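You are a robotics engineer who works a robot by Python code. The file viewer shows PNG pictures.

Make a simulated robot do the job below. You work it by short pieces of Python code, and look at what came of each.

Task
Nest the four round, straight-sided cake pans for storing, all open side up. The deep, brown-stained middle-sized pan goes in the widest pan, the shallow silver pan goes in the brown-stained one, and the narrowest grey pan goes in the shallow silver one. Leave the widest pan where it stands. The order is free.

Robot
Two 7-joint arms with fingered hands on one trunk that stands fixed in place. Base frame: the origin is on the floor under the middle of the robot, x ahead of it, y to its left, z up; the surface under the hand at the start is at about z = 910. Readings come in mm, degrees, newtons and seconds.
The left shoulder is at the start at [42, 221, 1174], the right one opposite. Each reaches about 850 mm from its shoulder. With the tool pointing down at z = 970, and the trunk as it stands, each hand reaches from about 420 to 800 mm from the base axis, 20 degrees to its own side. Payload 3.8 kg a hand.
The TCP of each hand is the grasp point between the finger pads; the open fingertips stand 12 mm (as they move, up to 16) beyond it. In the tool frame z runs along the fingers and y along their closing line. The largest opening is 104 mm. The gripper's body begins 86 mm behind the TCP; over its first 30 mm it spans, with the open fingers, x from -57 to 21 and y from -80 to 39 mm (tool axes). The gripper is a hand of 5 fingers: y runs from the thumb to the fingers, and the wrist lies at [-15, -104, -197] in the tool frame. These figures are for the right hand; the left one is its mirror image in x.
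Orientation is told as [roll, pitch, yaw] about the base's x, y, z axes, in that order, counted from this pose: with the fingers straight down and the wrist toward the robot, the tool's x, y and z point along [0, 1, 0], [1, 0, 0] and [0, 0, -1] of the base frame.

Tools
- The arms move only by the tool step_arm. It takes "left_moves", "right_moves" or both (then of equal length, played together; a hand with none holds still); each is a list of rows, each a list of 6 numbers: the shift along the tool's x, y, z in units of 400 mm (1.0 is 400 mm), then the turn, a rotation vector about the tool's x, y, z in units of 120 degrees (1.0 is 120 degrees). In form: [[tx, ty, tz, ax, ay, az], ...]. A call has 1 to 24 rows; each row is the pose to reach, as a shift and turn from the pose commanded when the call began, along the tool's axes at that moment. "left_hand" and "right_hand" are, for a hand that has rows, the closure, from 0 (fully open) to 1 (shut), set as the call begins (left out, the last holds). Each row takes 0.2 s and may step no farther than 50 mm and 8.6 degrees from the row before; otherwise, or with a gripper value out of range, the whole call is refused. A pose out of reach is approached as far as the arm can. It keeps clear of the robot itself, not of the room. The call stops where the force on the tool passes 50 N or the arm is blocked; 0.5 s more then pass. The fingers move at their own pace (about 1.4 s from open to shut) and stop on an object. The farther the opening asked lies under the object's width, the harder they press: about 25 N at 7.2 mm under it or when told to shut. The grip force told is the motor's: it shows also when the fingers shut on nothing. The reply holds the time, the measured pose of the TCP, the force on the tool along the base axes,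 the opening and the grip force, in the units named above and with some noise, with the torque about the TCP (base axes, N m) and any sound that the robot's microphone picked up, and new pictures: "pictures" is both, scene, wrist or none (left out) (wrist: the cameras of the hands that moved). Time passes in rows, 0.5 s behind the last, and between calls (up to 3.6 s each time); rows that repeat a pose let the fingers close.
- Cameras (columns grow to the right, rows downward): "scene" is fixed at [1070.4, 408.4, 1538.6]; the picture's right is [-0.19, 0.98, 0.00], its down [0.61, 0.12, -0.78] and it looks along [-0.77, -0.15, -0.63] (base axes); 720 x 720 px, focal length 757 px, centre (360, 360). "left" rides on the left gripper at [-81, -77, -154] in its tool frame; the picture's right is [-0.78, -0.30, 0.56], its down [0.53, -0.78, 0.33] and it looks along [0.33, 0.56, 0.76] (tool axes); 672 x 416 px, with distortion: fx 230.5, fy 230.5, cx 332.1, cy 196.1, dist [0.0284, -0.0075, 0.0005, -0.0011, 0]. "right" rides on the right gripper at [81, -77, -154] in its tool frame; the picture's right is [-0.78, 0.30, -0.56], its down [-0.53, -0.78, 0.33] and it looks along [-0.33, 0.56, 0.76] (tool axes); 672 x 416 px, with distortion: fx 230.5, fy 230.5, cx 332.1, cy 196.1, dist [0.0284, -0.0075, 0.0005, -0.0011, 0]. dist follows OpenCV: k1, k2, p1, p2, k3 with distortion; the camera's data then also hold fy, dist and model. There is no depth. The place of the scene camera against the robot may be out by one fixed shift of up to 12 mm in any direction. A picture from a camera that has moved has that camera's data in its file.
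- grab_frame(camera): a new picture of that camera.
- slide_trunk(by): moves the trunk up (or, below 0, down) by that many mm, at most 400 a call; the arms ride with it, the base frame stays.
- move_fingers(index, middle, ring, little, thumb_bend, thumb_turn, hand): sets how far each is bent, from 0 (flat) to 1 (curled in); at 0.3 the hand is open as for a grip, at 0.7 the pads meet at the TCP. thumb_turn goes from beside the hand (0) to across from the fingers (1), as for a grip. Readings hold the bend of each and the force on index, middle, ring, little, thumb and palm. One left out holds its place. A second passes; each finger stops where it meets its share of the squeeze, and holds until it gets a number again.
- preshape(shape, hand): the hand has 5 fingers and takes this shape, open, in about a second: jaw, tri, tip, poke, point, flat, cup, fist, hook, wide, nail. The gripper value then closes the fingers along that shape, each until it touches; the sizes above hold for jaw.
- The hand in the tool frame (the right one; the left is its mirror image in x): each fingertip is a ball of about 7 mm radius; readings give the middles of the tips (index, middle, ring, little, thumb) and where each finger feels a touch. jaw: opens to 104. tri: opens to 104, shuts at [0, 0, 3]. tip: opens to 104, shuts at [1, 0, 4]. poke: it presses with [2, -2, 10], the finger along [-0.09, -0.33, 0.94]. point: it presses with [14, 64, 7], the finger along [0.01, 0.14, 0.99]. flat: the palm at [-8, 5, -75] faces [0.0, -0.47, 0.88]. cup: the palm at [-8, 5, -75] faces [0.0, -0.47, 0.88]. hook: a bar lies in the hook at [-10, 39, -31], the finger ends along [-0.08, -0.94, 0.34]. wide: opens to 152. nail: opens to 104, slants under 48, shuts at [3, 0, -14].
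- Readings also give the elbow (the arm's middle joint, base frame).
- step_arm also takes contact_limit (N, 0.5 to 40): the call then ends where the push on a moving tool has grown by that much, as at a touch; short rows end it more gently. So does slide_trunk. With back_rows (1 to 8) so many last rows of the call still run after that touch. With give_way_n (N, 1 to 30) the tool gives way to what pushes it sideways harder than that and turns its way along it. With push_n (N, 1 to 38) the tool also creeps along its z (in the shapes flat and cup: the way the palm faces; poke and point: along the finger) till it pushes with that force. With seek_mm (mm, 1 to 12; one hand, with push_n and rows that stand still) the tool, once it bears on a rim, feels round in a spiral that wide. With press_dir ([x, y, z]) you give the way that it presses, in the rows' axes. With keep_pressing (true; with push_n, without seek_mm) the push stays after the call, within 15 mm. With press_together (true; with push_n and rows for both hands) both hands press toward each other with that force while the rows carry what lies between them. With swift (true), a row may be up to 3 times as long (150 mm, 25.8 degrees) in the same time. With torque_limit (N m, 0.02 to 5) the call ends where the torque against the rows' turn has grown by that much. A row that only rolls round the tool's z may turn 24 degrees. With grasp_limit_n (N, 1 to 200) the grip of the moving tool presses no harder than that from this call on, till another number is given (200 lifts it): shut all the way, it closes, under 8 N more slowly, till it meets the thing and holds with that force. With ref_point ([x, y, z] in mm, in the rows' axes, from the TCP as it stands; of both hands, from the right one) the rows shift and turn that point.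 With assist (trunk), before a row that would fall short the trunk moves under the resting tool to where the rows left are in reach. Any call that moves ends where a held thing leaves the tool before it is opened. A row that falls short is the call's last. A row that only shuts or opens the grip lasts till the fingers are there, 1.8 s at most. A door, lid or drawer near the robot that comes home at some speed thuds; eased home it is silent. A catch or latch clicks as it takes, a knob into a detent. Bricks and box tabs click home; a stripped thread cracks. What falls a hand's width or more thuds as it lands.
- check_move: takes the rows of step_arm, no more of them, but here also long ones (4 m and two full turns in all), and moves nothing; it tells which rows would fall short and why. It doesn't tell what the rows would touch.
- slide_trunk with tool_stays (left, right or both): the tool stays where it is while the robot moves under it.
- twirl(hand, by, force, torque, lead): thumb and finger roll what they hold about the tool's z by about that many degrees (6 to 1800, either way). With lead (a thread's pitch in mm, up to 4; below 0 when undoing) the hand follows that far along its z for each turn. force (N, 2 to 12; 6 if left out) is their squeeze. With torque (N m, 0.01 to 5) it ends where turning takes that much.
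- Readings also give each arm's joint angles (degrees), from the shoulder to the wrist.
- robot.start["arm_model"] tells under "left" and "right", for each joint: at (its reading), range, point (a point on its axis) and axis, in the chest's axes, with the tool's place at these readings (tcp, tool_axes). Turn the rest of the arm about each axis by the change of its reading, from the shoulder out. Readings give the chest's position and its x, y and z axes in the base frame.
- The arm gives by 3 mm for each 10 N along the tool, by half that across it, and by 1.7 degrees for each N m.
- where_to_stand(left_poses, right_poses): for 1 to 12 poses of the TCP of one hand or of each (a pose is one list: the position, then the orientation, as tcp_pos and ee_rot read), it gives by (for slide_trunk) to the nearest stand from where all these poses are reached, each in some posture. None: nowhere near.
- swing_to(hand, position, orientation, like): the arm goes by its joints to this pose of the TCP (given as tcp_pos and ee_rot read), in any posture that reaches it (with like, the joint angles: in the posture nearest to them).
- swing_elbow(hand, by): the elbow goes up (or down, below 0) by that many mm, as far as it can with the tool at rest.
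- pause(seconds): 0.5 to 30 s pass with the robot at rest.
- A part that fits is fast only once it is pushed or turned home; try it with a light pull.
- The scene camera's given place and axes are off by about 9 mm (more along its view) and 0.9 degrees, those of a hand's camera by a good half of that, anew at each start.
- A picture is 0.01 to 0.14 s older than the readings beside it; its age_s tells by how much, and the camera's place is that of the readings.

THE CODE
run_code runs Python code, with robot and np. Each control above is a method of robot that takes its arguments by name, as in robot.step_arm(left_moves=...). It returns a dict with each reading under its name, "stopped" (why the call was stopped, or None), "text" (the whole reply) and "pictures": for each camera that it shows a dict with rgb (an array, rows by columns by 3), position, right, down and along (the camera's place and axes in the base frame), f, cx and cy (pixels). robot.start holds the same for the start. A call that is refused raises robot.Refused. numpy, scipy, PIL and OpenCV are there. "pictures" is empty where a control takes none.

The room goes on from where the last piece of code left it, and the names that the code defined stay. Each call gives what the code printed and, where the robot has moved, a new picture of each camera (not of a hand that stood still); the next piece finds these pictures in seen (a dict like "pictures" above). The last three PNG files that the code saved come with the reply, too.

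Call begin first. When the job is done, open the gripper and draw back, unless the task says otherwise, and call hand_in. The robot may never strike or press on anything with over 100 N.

Request:
begin()

```text
The code runs in /workdir/runs/start0.
time_s: 0.0
left_tcp_pos: [383.4, 450.3, 1202.1]
left_ee_rot: [0.0, 0.0, -0.1]
left_force: [0.9, -0.3, -0.4]
left_torque: [-0.01, 0.02, -0.02]
left_finger_gap: 103.6
left_gripper_force: 0.1
left_shape: jaw
left_bend: [0.3, 0.3, 0.3, 0.3, 0.3, 0.97]
left_finger forces: [0.0, 0.0, 0.0, 0.0, 0.0, 0.0]
left_fingertips: [[-5.6, 58.0, 3.0], [11.4, 59.3, 4.0], [27.4, 60.1, -0.1], [43.5, 56.9, -18.6], [-0.1, -58.9, 1.6]]
left_joint angles: [11.6, 81.8, 42.8, 109.2, 86.8, -102.3, 13.8]
left_elbow: [65.4, 511.6, 1152.3]
right_tcp_pos: [558.4, 55.3, 1210.2]
right_ee_rot: [0.1, 0.1, 0.0]
right_force: [0.0, -0.7, 0.5]
right_torque: [-0.01, -0.01, -0.01]
right_finger_gap: 103.8
right_gripper_force: 0.1
right_shape: jaw
right_bend: [0.3, 0.3, 0.3, 0.3, 0.3, 0.97]
right_finger forces: [0.0, 0.0, 0.0, 0.1, 0.1, 0.0]
right_fingertips: [[6.3, 58.2, 2.8], [-11.4, 58.4, 3.9], [-28.2, 59.4, -0.3], [-42.9, 56.8, -19.2], [-0.6, -59.1, 1.4]]
right_joint angles: [125.2, 8.7, -88.4, 70.6, -97.8, 87.6, -118.0]
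right_elbow: [301.4, -236.0, 1315.8]
trunk travel left (down, up): [-250.0, 206.0]
chest position: [3.7, 0.7, 1178.0]
chest axes: [[0.9936, 0.0004, -0.113], [-0.0004, 1.0, -0.0001], [0.113, 0.0002, 0.9936]]
at 0 s; pictures: scene, right, left
```

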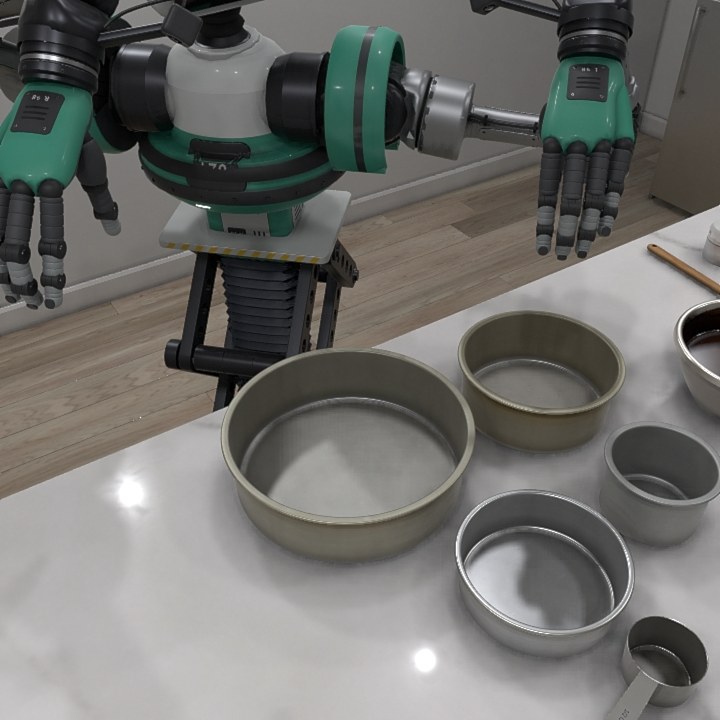

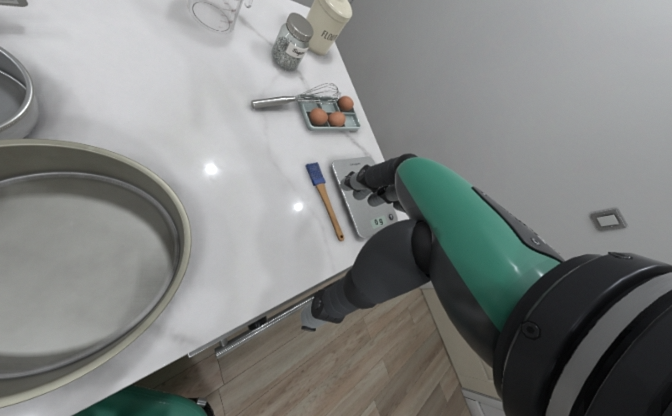

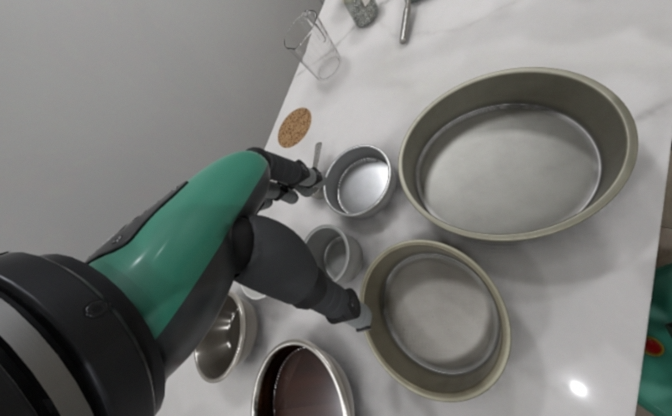

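```python
import numpy as np, cv2
from PIL import Image
S=robot.start
print(S.keys())
for k,p in S['pictures'].items():
    print(k,{a:(b if a!='rgb' else b.shape) for a,b in p.items()})
print(S['arm_model'])
P0=S['pictures']
Image.fromarray(P0['scene']['rgb'][280:720,200:720]).resize((1560,1320),Image.LANCZOS).save('a.png')
Image.fromarray(P0['left']['rgb']).resize((1344,832),Image.LANCZOS).save('b.png')
Image.fromarray(P0['right']['rgb']).resize((1344,832),Image.LANCZOS).save('c.png')
```

```text
dict_keys(['stopped', 'text', 'time_s', 'left_tcp_pos', 'left_ee_rot', 'left_force', 'left_torque', 'left_finger_gap', 'left_gripper_force', 'left_shape', 'left_bend', 'left_finger forces', 'left_fingertips', 'left_joint angles', 'left_elbow', 'right_tcp_pos', 'right_ee_rot', 'right_force', 'right_torque', 'right_finger_gap', 'right_gripper_force', 'right_shape', 'right_bend', 'right_finger forces', 'right_fingertips', 'right_joint angles', 'right_elbow', 'trunk travel left (down, up)', 'chest position', 'chest axes', 'pictures', 'arm_model'])
scene {'position': array([1070.4,  408.4, 1538.6]), 'right': array([-0.1865,  0.9825,  0.    ]), 'down': array([ 0.6149,  0.1167, -0.7799]), 'along': array([-0.7663, -0.1455, -0.6259]), 'f': 757.2, 'cx': 360.0, 'cy': 360.0, 'age_s': 0.027, 'rgb': (720, 720, 3)}
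right {'position': array([ 480.2,  136.7, 1364.8]), 'right': array([ 0.2971, -0.7747,  0.5581]), 'down': array([-0.777 , -0.536 , -0.3302]), 'along': array([ 0.5549, -0.3356, -0.7612]), 'f': 230.5, 'cx': 332.1, 'cy': 196.1, 'fy': 230.5, 'dist': array([ 0.0284, -0.0075,  0.0005, -0.0011,  0.    ]), 'model': 'radial', 'age_s': 0.049, 'rgb': (416, 672, 3)}
left {'position': array([ 308.2,  368.9, 1356.4]), 'right': array([-0.2971, -0.7752, -0.5576]), 'down': array([-0.7764,  0.536 , -0.3315]), 'along': array([ 0.5558,  0.3344, -0.7611]), 'f': 230.5, 'cx': 332.1, 'cy': 196.1, 'fy': 230.5, 'dist': array([ 0.0284, -0.0075,  0.0005, -0.0011,  0.    ]), 'model': 'radial', 'age_s': 0.03, 'rgb': (416, 672, 3)}
{'left': {'at': [11.65, 81.79, 42.78, 109.17, 86.83, -102.33, 13.8], 'range': [[-66.0, 170.0], [-23.0, 147.0], [-147.0, 147.0], [2.0, 144.0], [-164.0, 164.0], [-115.0, 115.0], [-172.0, 172.0]], 'point': [[39.7, 151.9, 0.3], [39.7, 220.9, 0.3], [42.2, 307.6, -12.0], [65.4, 512.8, -16.7], [128.7, 516.9, 72.0], [249.4, 464.9, 252.2], [287.2, 464.9, 212.3]], 'axis': [[0.0, -1.0, -0.0001], [0.9794, 0.0, 0.2021], [-0.0288, -0.9898, 0.1397], [0.8119, -0.1047, -0.5743], [-0.5412, 0.2334, -0.8078], [-0.1734, -0.971, -0.1645], [-0.6882, 0.0, 0.7255]], 'slides': [False, False, False, False, False, False, False], 'tcp': [375.4, 449.9, 68.0], 'tool_axes': [[0.0003, 1.0, 0.0003], [0.9936, -0.0003, 0.113], [0.113, 0.0002, -0.9936]]}, 'right': {'at': [125.21, 8.67, -88.45, 70.64, -97.75, 87.57, -118.01], 'range': [[-66.0, 170.0], [-23.0, 147.0], [-147.0, 147.0], [2.0, 144.0], [-164.0, 164.0], [-115.0, 115.0], [-172.0, 172.0]], 'point': [[39.7, -152.2, 0.2], [39.7, -221.3, 0.2], [110.5, -234.5, 50.1], [278.7, -236.1, 169.9], [339.0, -157.4, 215.4], [421.3, 39.4, 280.5], [459.1, 39.4, 240.6]],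 'axis': [[0.0, -1.0, -0.0001], [0.5767, 0.0001, -0.817], [0.8076, -0.1508, 0.5701], [-0.5798, -0.0269, 0.8143], [0.3691, 0.8823, 0.292], [-0.6415, 0.4692, -0.6069], [0.6875, 0.0007, -0.7262]], 'slides': [False, False, False, False, False, False, False], 'tcp': [547.2, 54.5, 96.2], 'tool_axes': [[-0.0007, 1.0, 0.0002], [0.9937, 0.0007, 0.1121], [0.1121, 0.0003, -0.9937]]}}
at 0 s; pictures: a.png, b.png, c.png
```

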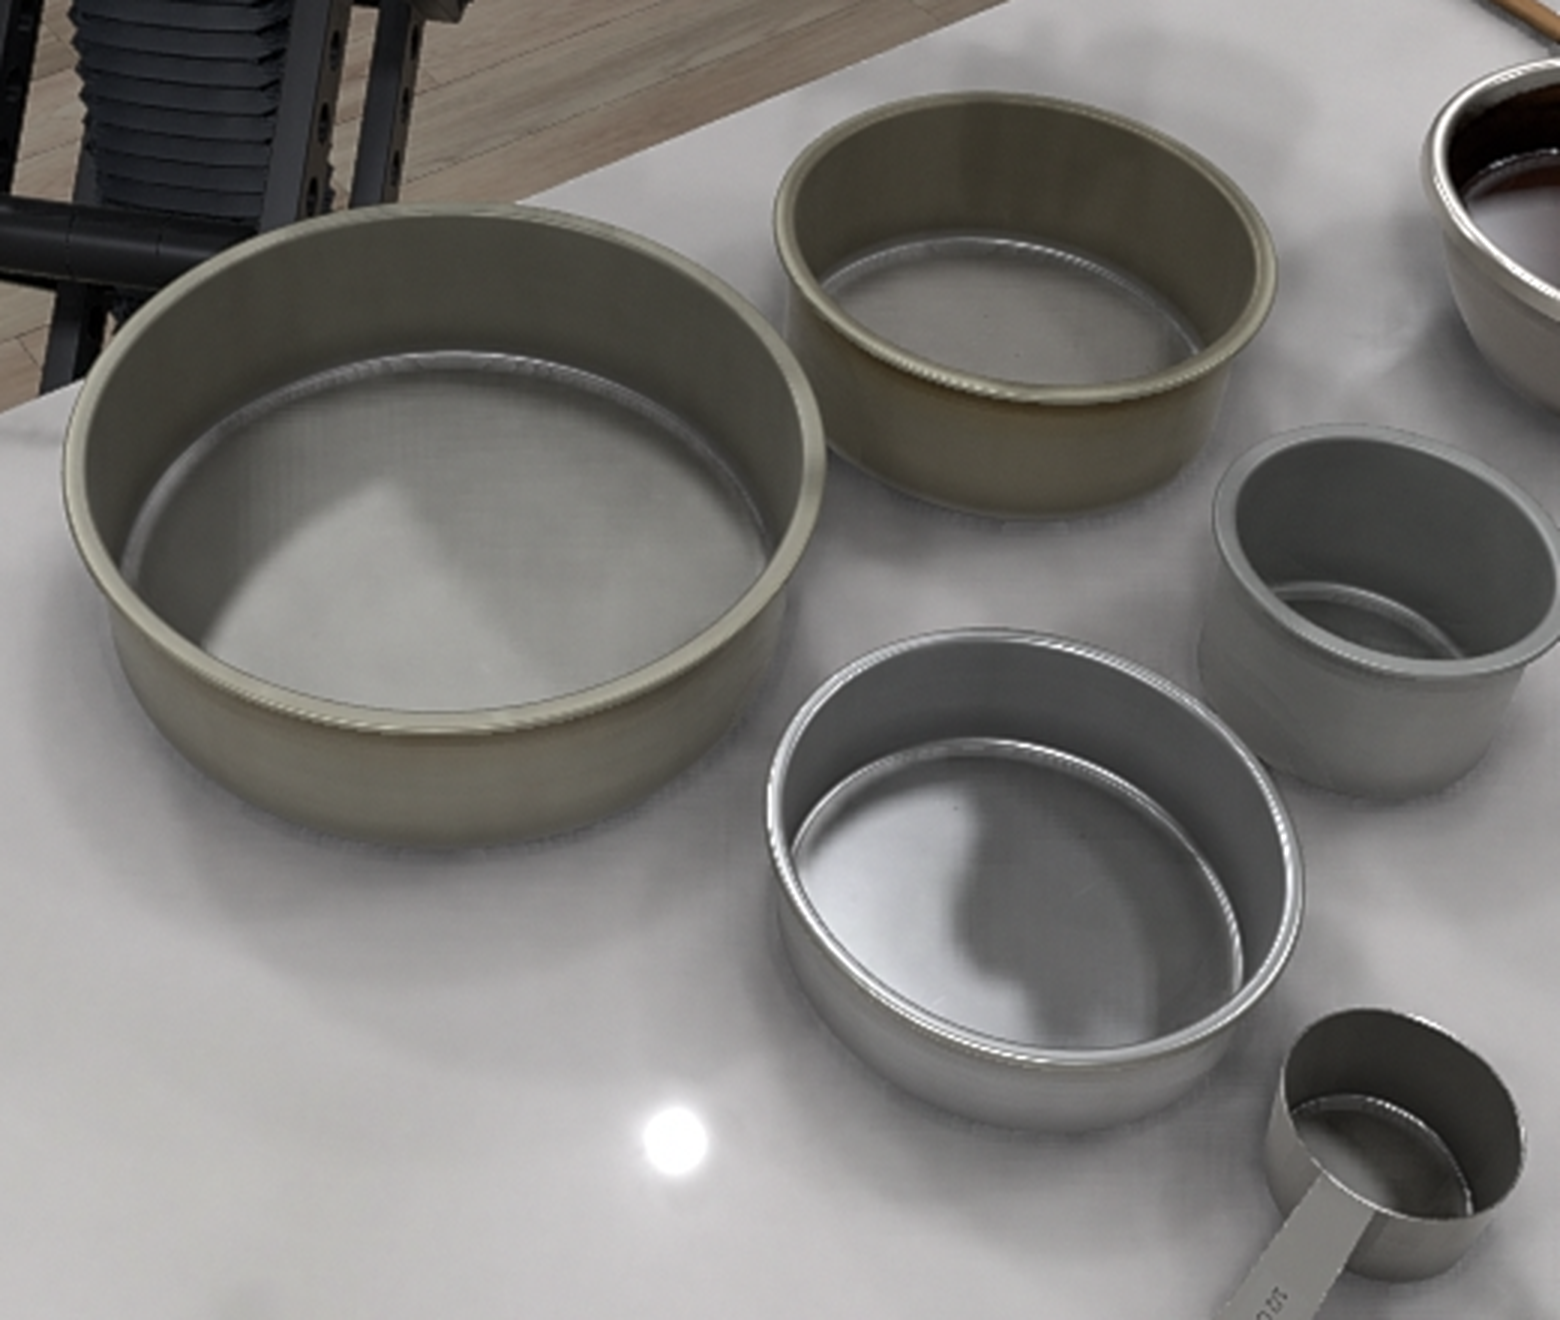

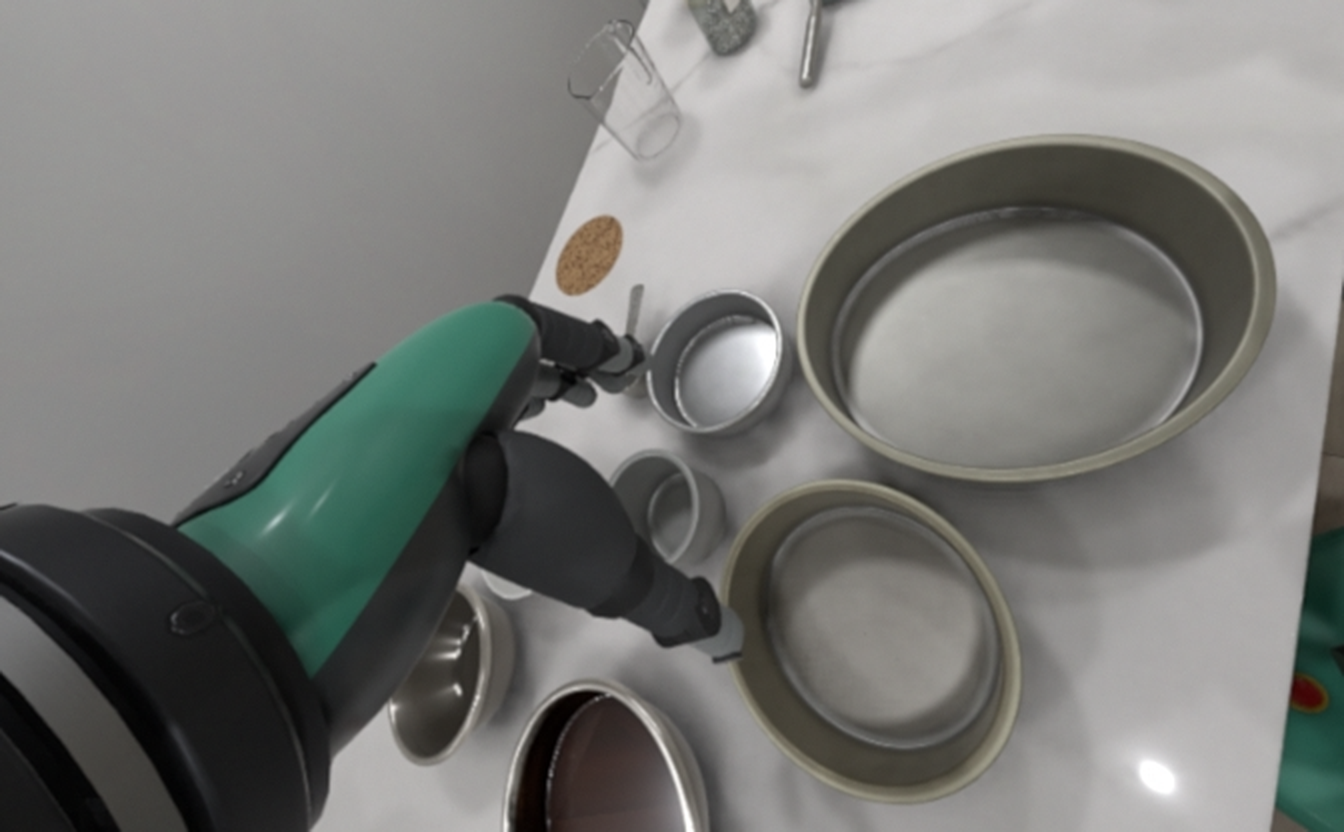

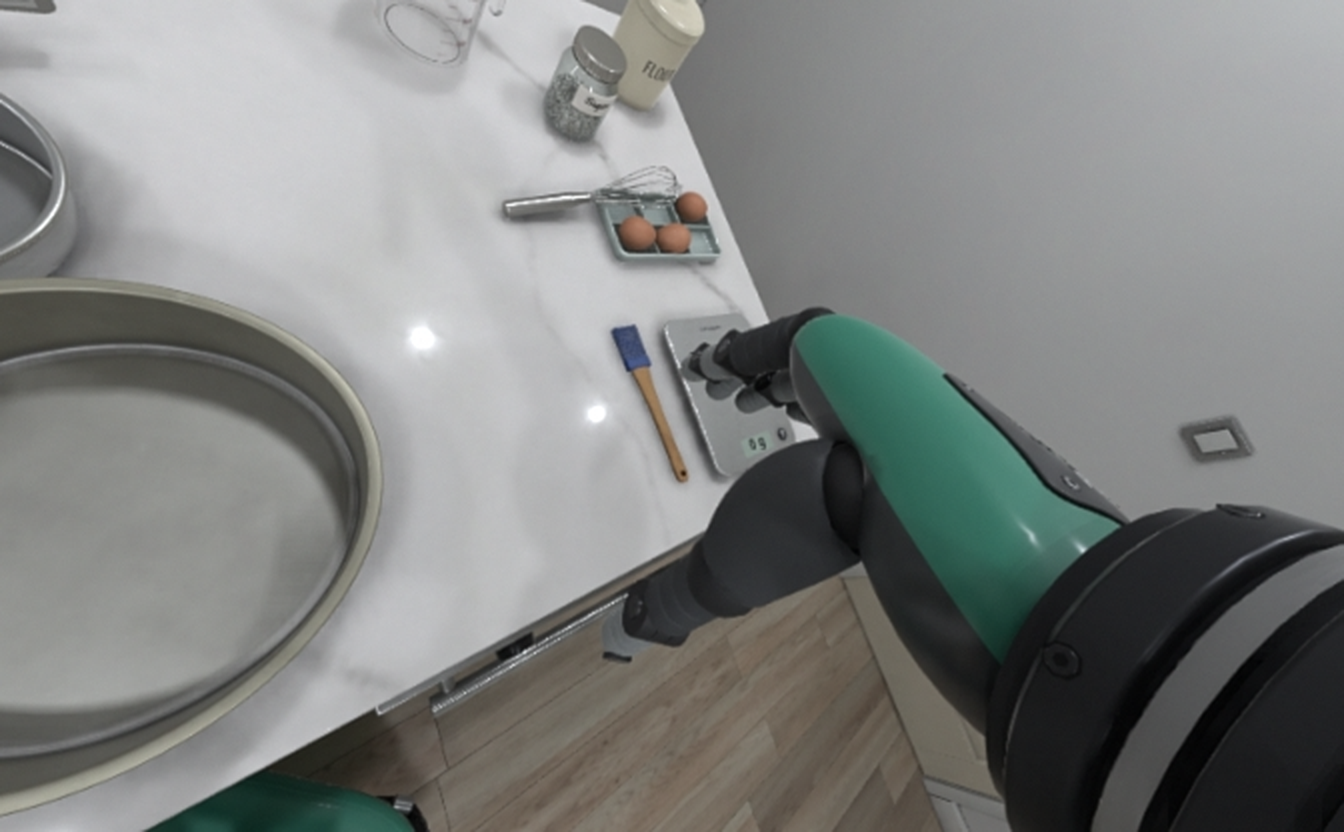

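```python
from scipy.optimize import least_squares
from scipy.spatial.transform import Rotation as Rot
from PIL import ImageDraw
def Kd(p):
    K=np.array([[p['f'],0,p['cx']],[0,p.get('fy',p['f']),p['cy']],[0,0,1.]])
    return K,np.array(p.get('dist',np.zeros(5)),float)
def Rc(p): return np.array([p['right'],p['down'],p['along']])
def proj(p,X):
    X=np.atleast_2d(X).astype(float); K,d=Kd(p)
    Xc=(X-p['position'])@Rc(p).T
    return cv2.projectPoints(Xc,np.zeros(3),np.zeros(3),K,d)[0][:,0]
def ray(p,uv):
    K,d=Kd(p); uv=np.atleast_2d(np.array(uv,float))
    n=cv2.undistortPoints(uv[:,None],K,d)[:,0]
    v=np.c_[n,np.ones(len(n))]@Rc(p)
    return v/np.linalg.norm(v,axis=1)[:,None]
def onz(p,uv,z):
    v=ray(p,uv); return p['position']+v*((z-p['position'][2])/v[:,2])[:,None]
def circ(c,n=200):
    t=np.linspace(0,2*np.pi,n); return np.c_[c[0]+c[3]*np.cos(t),c[1]+c[3]*np.sin(t),np.full(n,c[2])]
def fit2(X):
    A=np.c_[2*X[:,0],2*X[:,1],np.ones(len(X))]; s=np.linalg.lstsq(A,(X[:,:2]**2).sum(1),rcond=None)[0]
    r=np.sqrt(s[2]+s[0]**2+s[1]**2); return s[0],s[1],r,np.std(np.hypot(X[:,0]-s[0],X[:,1]-s[1])-r)
A=lambda pts:(np.array(pts,float)+.5)/3-.5+[200,280]
B=lambda pts:(np.array(pts,float)+.5)/2-.5
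obs={'W':{'scene':A([(63,480),(430,201),(826,460),(430,735),(200,265),(700,270),(700,655),(180,660)]),
  'left':B([(798,340),(1060,134),(1276,290),(1000,482),(870,202),(1200,167),(1200,420),(860,440)]),
  'right':B([(60,277),(200,296),(330,368),(383,480),(340,605),(200,728),(60,793)])},
 'B':{'scene':A([(774,215),(985,90),(1278,270),(1070,405),(860,115),(1170,140),(1220,362),(860,342)]),
  'left':B([(722,590),(835,479),(1021,670),(905,803),(960,535),(780,760),(990,762),(760,512)])},
 'S':{'scene':A([(767,810),(985,627),(1305,890),(1080,1068),(850,665),(1180,695),(1240,1020),(860,975)]),
  'left':B([(646,375),(730,289),(785,345),(705,436),(680,310),(760,407)])},
 'G':{'scene':A([(1213,515),(1345,422),(1420,677),(1500,478),(1280,622),(1530,655),(1250,448)]),
  'left':B([(655,449),(701,505),(675,564),(618,468),(690,472)])}}
for k,o in obs.items():
    for cam,uv in o.items():
        for z in (960,975,990):
            print(k,cam,z,np.round(fit2(onz(P0[cam],uv,z)),1))
    def res(c):
        return np.concatenate([np.hypot(*(onz(P0[cam],uv,c[2])[:,:2]-c[:2]).T)-c[3] for cam,uv in o.items()])
    r=least_squares(res,[500,300,970,80]); print(k,'fit',r.x.round(1),np.std(r.fun).round(1))
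```

```text
W scene 960 [475.2 281.3 138.9   0.8]
W scene 975 [490.6 284.6 135.3   0.8]
W scene 990 [506.1 287.9 131.7   0.8]
W left 960 [499.8 257.3 146.8   0.8]
W left 975 [492.5 261.5 141.3   0.7]
W left 990 [485.3 265.8 135.7   0.7]
W right 960 [482.8 266.8 141.9   1. ]
W right 975 [482.7 262.  136.6   1. ]
W right 990 [482.6 257.2 131.4   1. ]
W fit [487.3 268.8 972.9 139. ] 8.6
B scene 960 [316.3 490.  100.8   1.1]
B scene 975 [335.8 487.9  98.2   1. ]
B scene 990 [355.4 485.7  95.6   1. ]
B left 960 [329.  473.9 104.6   2. ]
B left 975 [328.2 469.9 100.6   1.9]
B left 990 [327.4 465.9  96.7   1.9]
B fit [327.5 480.5 967.8 101.6] 6.2
S scene 960 [614.1 494.2  80.5   1.1]
S scene 975 [626.  492.   78.4   1.1]
S scene 990 [637.8 489.8  76.3   1.1]
S left 960 [6.002e+02 4.797e+02 8.540e+01 4.000e-01]
S left 975 [5.891e+02 4.755e+02 8.220e+01 3.000e-01]
S left 990 [5.781e+02 4.713e+02 7.890e+01 3.000e-01]
S fit [606.7 490.2 950.   84.6] 5.4
G scene 960 [468.4 616.7  60.1   0.7]
G scene 975 [484.  611.3  58.6   0.7]
G scene 990 [499.6 605.9  57.    0.7]
G left 960 [486.7 610.4  64.5   0.8]
G left 975 [480.  601.3  62.    0.8]
G left 990 [473.2 592.2  59.6   0.7]
G fit [ 1126.4 -2631.7  1454.5  3072.4] 6.2
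at 0 s; pictures: none, as the robot has not moved
```

```python
np.set_printoptions(suppress=True,precision=2,linewidth=160)
R0=np.array([[0,1,0],[1,0,0],[0,0,-1.]]).T
def RM(rpy): return Rot.from_euler('xyz',rpy,degrees=True).as_matrix()@R0
def RPY(R): return Rot.from_matrix(R@R0.T).as_euler('xyz',degrees=True)
last=dict(S)
cmd={h:(np.array(S[h+'_tcp_pos'],float),RM(S[h+'_ee_rot'])) for h in('left','right')}
def upd(r):
    for k,v in r.items():
        if k not in('pictures',): last[k]=v
    return r
def meas(h='left'): return np.array(last[h+'_tcp_pos'],float),RM(last[h+'_ee_rot'])
def rows_to(h,pos,R,step=40,astep=7,hold=0):
    p0,Rs=cmd[h]; d=Rs.T@(np.array(pos,float)-p0); rv=Rot.from_matrix(Rs.T@R).as_rotvec(degrees=True)
    n=max(1,int(np.ceil(max(np.linalg.norm(d)/step,np.linalg.norm(rv)/astep))))
    rows=[list(np.r_[d*i/n/400,rv*i/n/120]) for i in range(1,n+1)]
    return rows+[rows[-1]]*hold
def brief(r,h='left'):
    print('t',r.get('time_s'),'stop',r.get('stopped'),'|',*[f"{k}={r.get(h+'_'+k)}" for k in('tcp_pos','ee_rot','force','torque','finger_gap','gripper_force','finger forces')])
    for l in r['text'].split('\n'):
        if any(w in l.lower() for w in('sound','heard','short','thud','touch','click')): print('   >>',l)
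def go(pos=None,rpy=None,h='left',step=40,astep=7,hold=0,grip=None,quiet=False,R=None,**kw):
    p0,Rs=cmd[h]
    pos=p0 if pos is None else np.array(pos,float)
    if R is None: R=Rs if rpy is None else RM(rpy)
    n=len(rows_to(h,pos,R,step,astep))
    if n+hold>24:
        f=(24-hold-1)/n
        rv=Rot.from_matrix(Rs.T@R).as_rotvec()
        r=go(p0+(pos-p0)*f,h=h,step=step,astep=astep,grip=grip,quiet=True,R=Rs@Rot.from_rotvec(rv*f).as_matrix(),**{k:v for k,v in kw.items() if k!='pictures'})
        if r['stopped']:
            brief(r,h); return r
        return go(pos,h=h,step=step,astep=astep,hold=hold,quiet=quiet,R=R,**kw)
    a={h+'_moves':[[float(x) for x in w] for w in rows_to(h,pos,R,step,astep,hold)]}
    if grip is not None: a[h+'_hand']=float(grip)
    r=upd(robot.step_arm(**a,**kw))
    m=meas(h)
    if r['stopped'] or np.linalg.norm(m[0]-pos)>8: cmd[h]=m
    else: cmd[h]=(pos,R)
    if not quiet: brief(r,h)
    return r
def chk(pos,rpy,h='left'):
    r=robot.check_move(**{h+'_moves':[[float(x) for x in w] for w in rows_to(h,pos,RM(rpy),60,12)][:24]}); print(r['text'])
views=[('left',P0['left'],meas('left')),('right',P0['right'],meas('right'))]
def snap(h='left'):
    upd(robot.pause(seconds=0.5))
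    p=robot.grab_frame(camera=h)['pictures'][h]
    if h!='scene': views.append((h,p,meas(h)))
    return p
r=go([558,-40,1210],[0,0,0],h='right')
print(r['text'])
for pos,rpy in [([480,560,1200],[0,0,0]),([600,620,1180],[0,0,0]),([560,560,1180],[0,0,45]),([500,500,1180],[0,0,70]),([600,400,1180],[0,0,-30])]:
    print(pos,rpy); chk(pos,rpy)
```

```text
t 1.2 stop None | tcp_pos=[558.7, -40.8, 1211.9] ee_rot=[0.1, 0.1, 0.0] force=[-0.4, -0.8, -0.1] torque=[0.0, 0.02, 0.03] finger_gap=103.8 gripper_force=0.0 finger forces=[0.1, 0.1, 0.0, 0.0, 0.0, 0.1]
time_s: 1.2
left_tcp_pos: [382.3, 451.1, 1202.2]
left_ee_rot: [0.0, 0.0, -0.1]
left_force: [0.8, -0.6, 0.4]
left_torque: [0.0, 0.03, -0.02]
left_finger_gap: 103.6
left_gripper_force: 0.0
left_shape: jaw
left_bend: [0.3, 0.3, 0.3, 0.3, 0.3, 0.97]
left_finger forces: [0.0, 0.0, 0.0, 0.0, 0.0, 0.0]
left_fingertips: [[-5.6, 58.0, 3.0], [11.4, 59.3, 4.0], [27.4, 60.1, -0.1], [43.5, 56.9, -18.6], [-0.1, -58.9, 1.6]]
left_joint angles: [11.6, 81.7, 42.8, 109.1, 86.8, -102.3, 13.8]
left_elbow: [65.4, 511.6, 1152.3]
right_tcp_pos: [558.7, -40.8, 1211.9]
right_ee_rot: [0.1, 0.1, 0.0]
right_force: [-0.4, -0.8, -0.1]
right_torque: [0.0, 0.02, 0.03]
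right_finger_gap: 103.8
right_gripper_force: 0.0
right_shape: jaw
right_bend: [0.3, 0.3, 0.3, 0.3, 0.3, 0.97]
right_finger forces: [0.1, 0.1, 0.0, 0.0, 0.0, 0.1]
right_fingertips: [[6.3, 58.2, 2.8], [-11.4, 58.4, 3.9], [-28.2, 59.4, -0.3], [-42.9, 56.8, -19.2], [-0.6, -59.1, 1.4]]
right_joint angles: [124.7, 25.5, -87.9, 83.8, -97.6, 87.4, -121.7]
right_elbow: [284.2, -322.8, 1306.6]
right joints allow a turn about the tool's z of: [80.0, -40.0]
trunk travel left (down, up): [-250.0, 206.0]
chest position: [3.7, 1.0, 1178.0]
chest axes: [[0.9936, 0.0, -0.113], [0.0, 1.0, -0.0005], [0.113, 0.0005, 0.9936]]
[480, 560, 1200] [0, 0, 0]
every row is in reach
left fingertips at the last pose, as now bent (base frame): [[538.0, 554.0, 1198.0], [539.0, 571.0, 1197.0], [540.0, 588.0, 1201.0], [537.0, 603.0, 1220.0], [421.0, 560.0, 1199.0]]
[600, 620, 1180] [0, 0, 0]
left hand would fall short: row 5 (row 5: the arm is stretched; short by 25.0 mm and 0.0 degrees; no clear posture reaches the last pose from here; it does with the tool turned by [21.0, -21.0, 0.0] degrees about the base axes; with assist the robot looks for a place from which the rows are in reach)
left fingertips at the last pose, as now bent (base frame): [[658.0, 614.0, 1178.0], [659.0, 631.0, 1177.0], [660.0, 648.0, 1181.0], [657.0, 663.0, 1200.0], [541.0, 620.0, 1179.0]]
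[560, 560, 1180] [0, 0, 45]
every row is in reach
left fingertips at the last pose, as now bent (base frame): [[605.0, 597.0, 1178.0], [594.0, 610.0, 1177.0], [583.0, 622.0, 1181.0], [570.0, 631.0, 1200.0], [518.0, 518.0, 1179.0]]
[500, 500, 1180] [0, 0, 70]
every row is in reach
left fingertips at the last pose, as now bent (base frame): [[526.0, 552.0, 1178.0], [510.0, 559.0, 1177.0], [494.0, 566.0, 1181.0], [479.0, 568.0, 1200.0], [480.0, 444.0, 1179.0]]
[600, 400, 1180] [0, 0, -30]
every row is in reach
left fingertips at the last pose, as now bent (base frame): [[648.0, 366.0, 1178.0], [657.0, 380.0, 1177.0], [666.0, 394.0, 1181.0], [671.0, 409.0, 1200.0], [549.0, 430.0, 1179.0]]
at 1 s; pictures: scene, right
```

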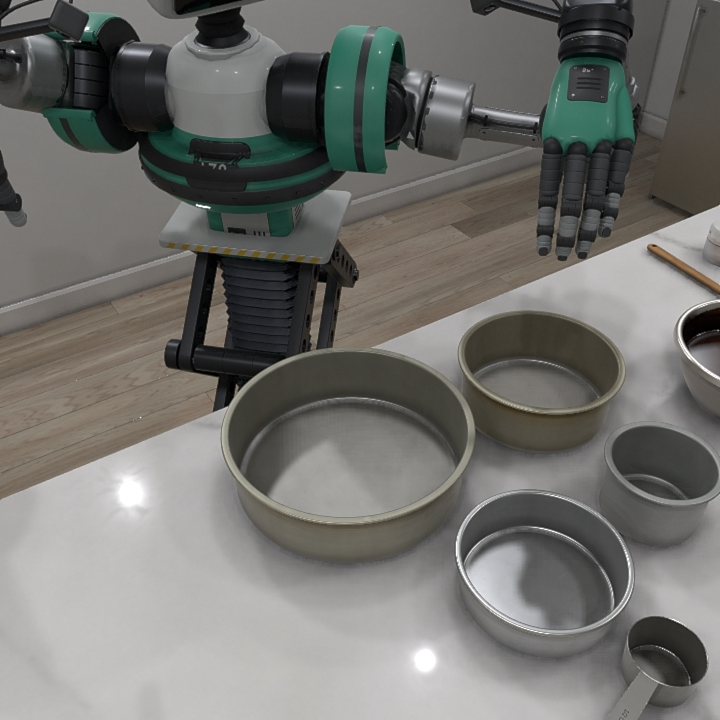

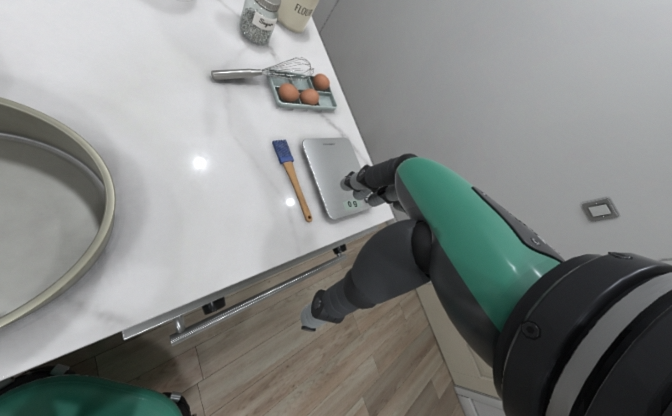

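```python
scenes=[]
for pos,rpy in [([480,600,1160],[0,0,0]),([530,640,1130],[0,0,25]),([520,540,1130],[0,0,60]),([560,480,1130],[0,0,0])]:
    go(pos,rpy); snap('left'); scenes.append((snap('scene'),dict(last)))
ims=[v[1]['rgb'] for v in views[2:]]
Image.fromarray(np.vstack([np.hstack(ims[:2]),np.hstack(ims[2:4])])).resize((2016,1248),Image.LANCZOS).save('a.png')
```

```text
t 2.7 stop None | tcp_pos=[479.9, 599.4, 1160.3] ee_rot=[-0.3, 0.1, -0.2] force=[0.4, 0.2, 0.9] torque=[0.01, 0.02, 0.04] finger_gap=103.6 gripper_force=0.1 finger forces=[0.1, 0.1, 0.0, 0.0, 0.0, 0.0]
t 5.0 stop None | tcp_pos=[530.9, 640.3, 1134.6] ee_rot=[-0.2, -0.1, 25.3] force=[-0.1, 0.8, -0.1] torque=[-0.02, 0.02, 0.04] finger_gap=103.6 gripper_force=0.0 finger forces=[0.0, 0.0, 0.1, 0.0, 0.1, 0.0]
t 7.5 stop None | tcp_pos=[520.0, 537.8, 1132.4] ee_rot=[-0.2, -0.1, 60.0] force=[-0.8, -0.9, 0.4] torque=[0.01, 0.04, 0.0] finger_gap=103.6 gripper_force=0.0 finger forces=[0.0, 0.0, 0.0, 0.0, 0.1, 0.0]
t 10.6 stop None | tcp_pos=[560.6, 478.5, 1131.1] ee_rot=[0.1, 0.1, 0.0] force=[-0.1, -0.1, -0.4] torque=[0.03, -0.03, 0.04] finger_gap=103.6 gripper_force=0.0 finger forces=[0.0, 0.0, 0.0, 0.1, 0.0, 0.0]
at 12 s; pictures: scene, left
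```

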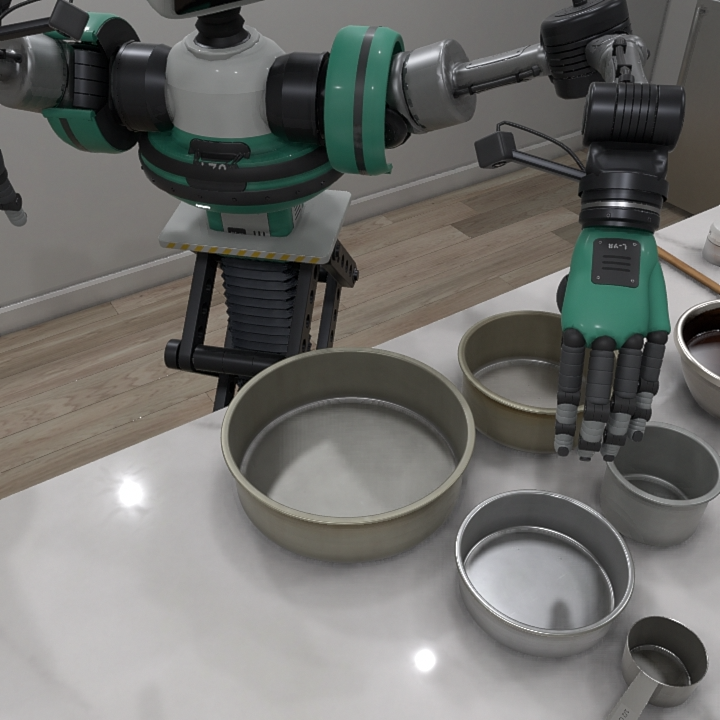

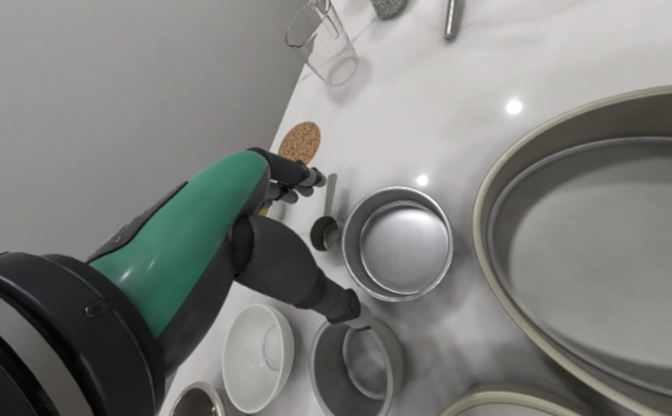

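View /workdir/runs/start0/a.png

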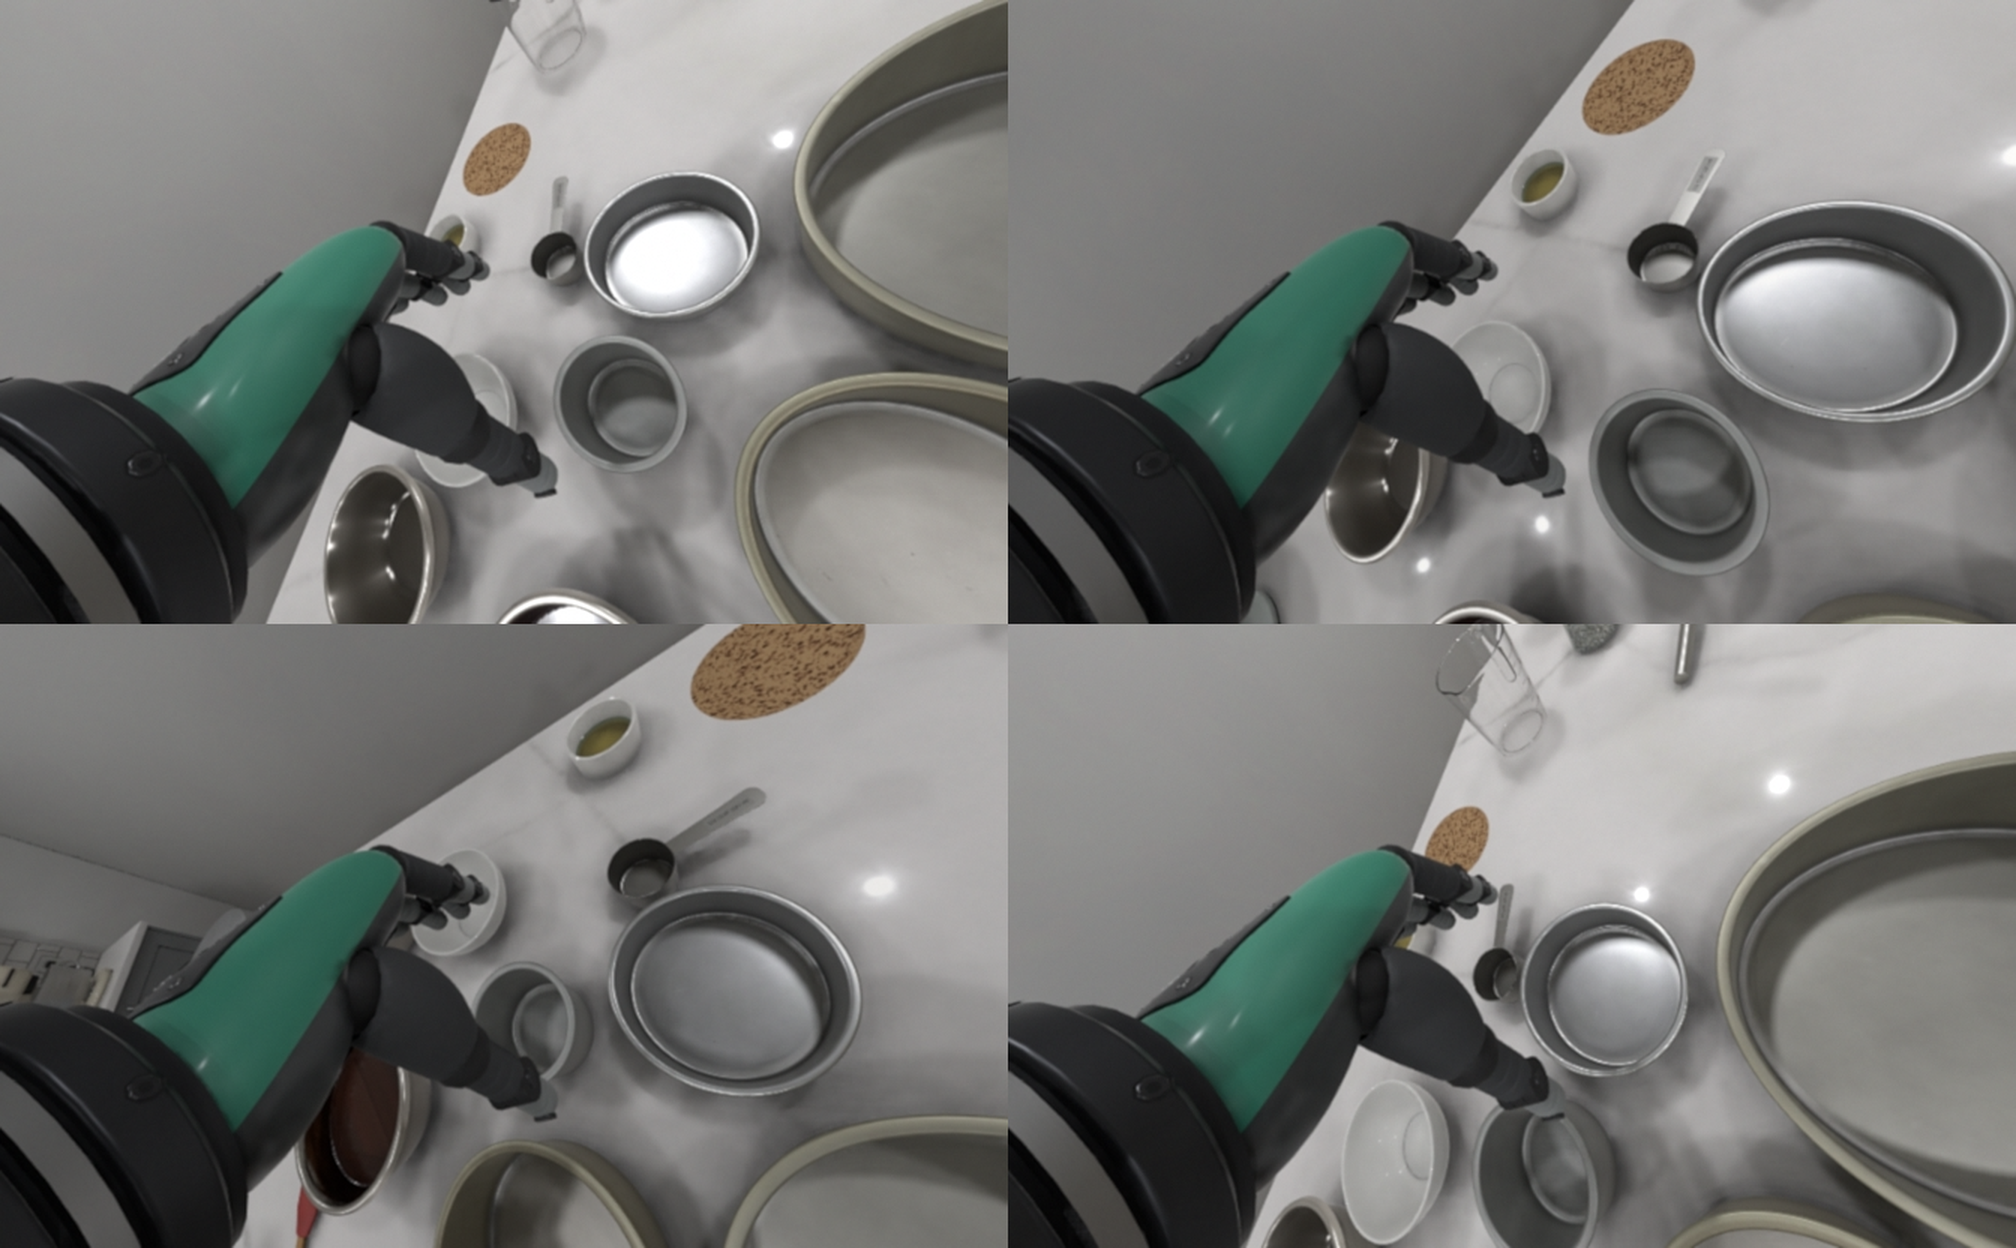

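```python
for pos,rpy in [([440,420,1130],[0,0,-20]),([340,500,1130],[0,0,0]),([330,480,1130],[0,0,45]),([420,330,1130],[0,0,45])]:
    go(pos,rpy); snap('left'); scenes.append((snap('scene'),dict(last)))
ims=[v[1]['rgb'] for v in views[6:]]
Image.fromarray(np.vstack([np.hstack(ims[:2]),np.hstack(ims[2:4])])).resize((2016,1248),Image.LANCZOS).save('a.png')
```

```text
t 12.9 stop None | tcp_pos=[440.1, 420.3, 1132.8] ee_rot=[0.4, -0.3, -19.8] force=[-0.2, 0.2, -0.4] torque=[0.01, -0.02, 0.03] finger_gap=103.6 gripper_force=0.1 finger forces=[0.0, 0.1, 0.0, 0.1, 0.1, 0.0]
t 15.1 stop None | tcp_pos=[340.0, 501.9, 1130.4] ee_rot=[0.0, 0.0, 0.0] force=[-0.2, 0.0, -0.2] torque=[-0.01, 0.01, 0.01] finger_gap=103.6 gripper_force=0.1 finger forces=[0.1, 0.1, 0.1, 0.0, 0.1, 0.0]
t 18.0 stop None | tcp_pos=[330.4, 480.1, 1131.3] ee_rot=[0.0, 0.0, 45.1] force=[-0.2, 0.0, -0.9] torque=[-0.01, -0.03, 0.01] finger_gap=103.6 gripper_force=0.1 finger forces=[0.0, 0.1, 0.0, 0.1, 0.0, 0.0]
t 21.1 stop None | tcp_pos=[420.4, 333.1, 1131.6] ee_rot=[-0.2, -0.1, 45.1] force=[-0.3, 0.4, 0.2] torque=[-0.03, 0.01, 0.0] finger_gap=103.6 gripper_force=0.0 finger forces=[0.1, 0.0, 0.0, 0.0, 0.1, 0.0]
at 22 s; pictures: scene, left
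```

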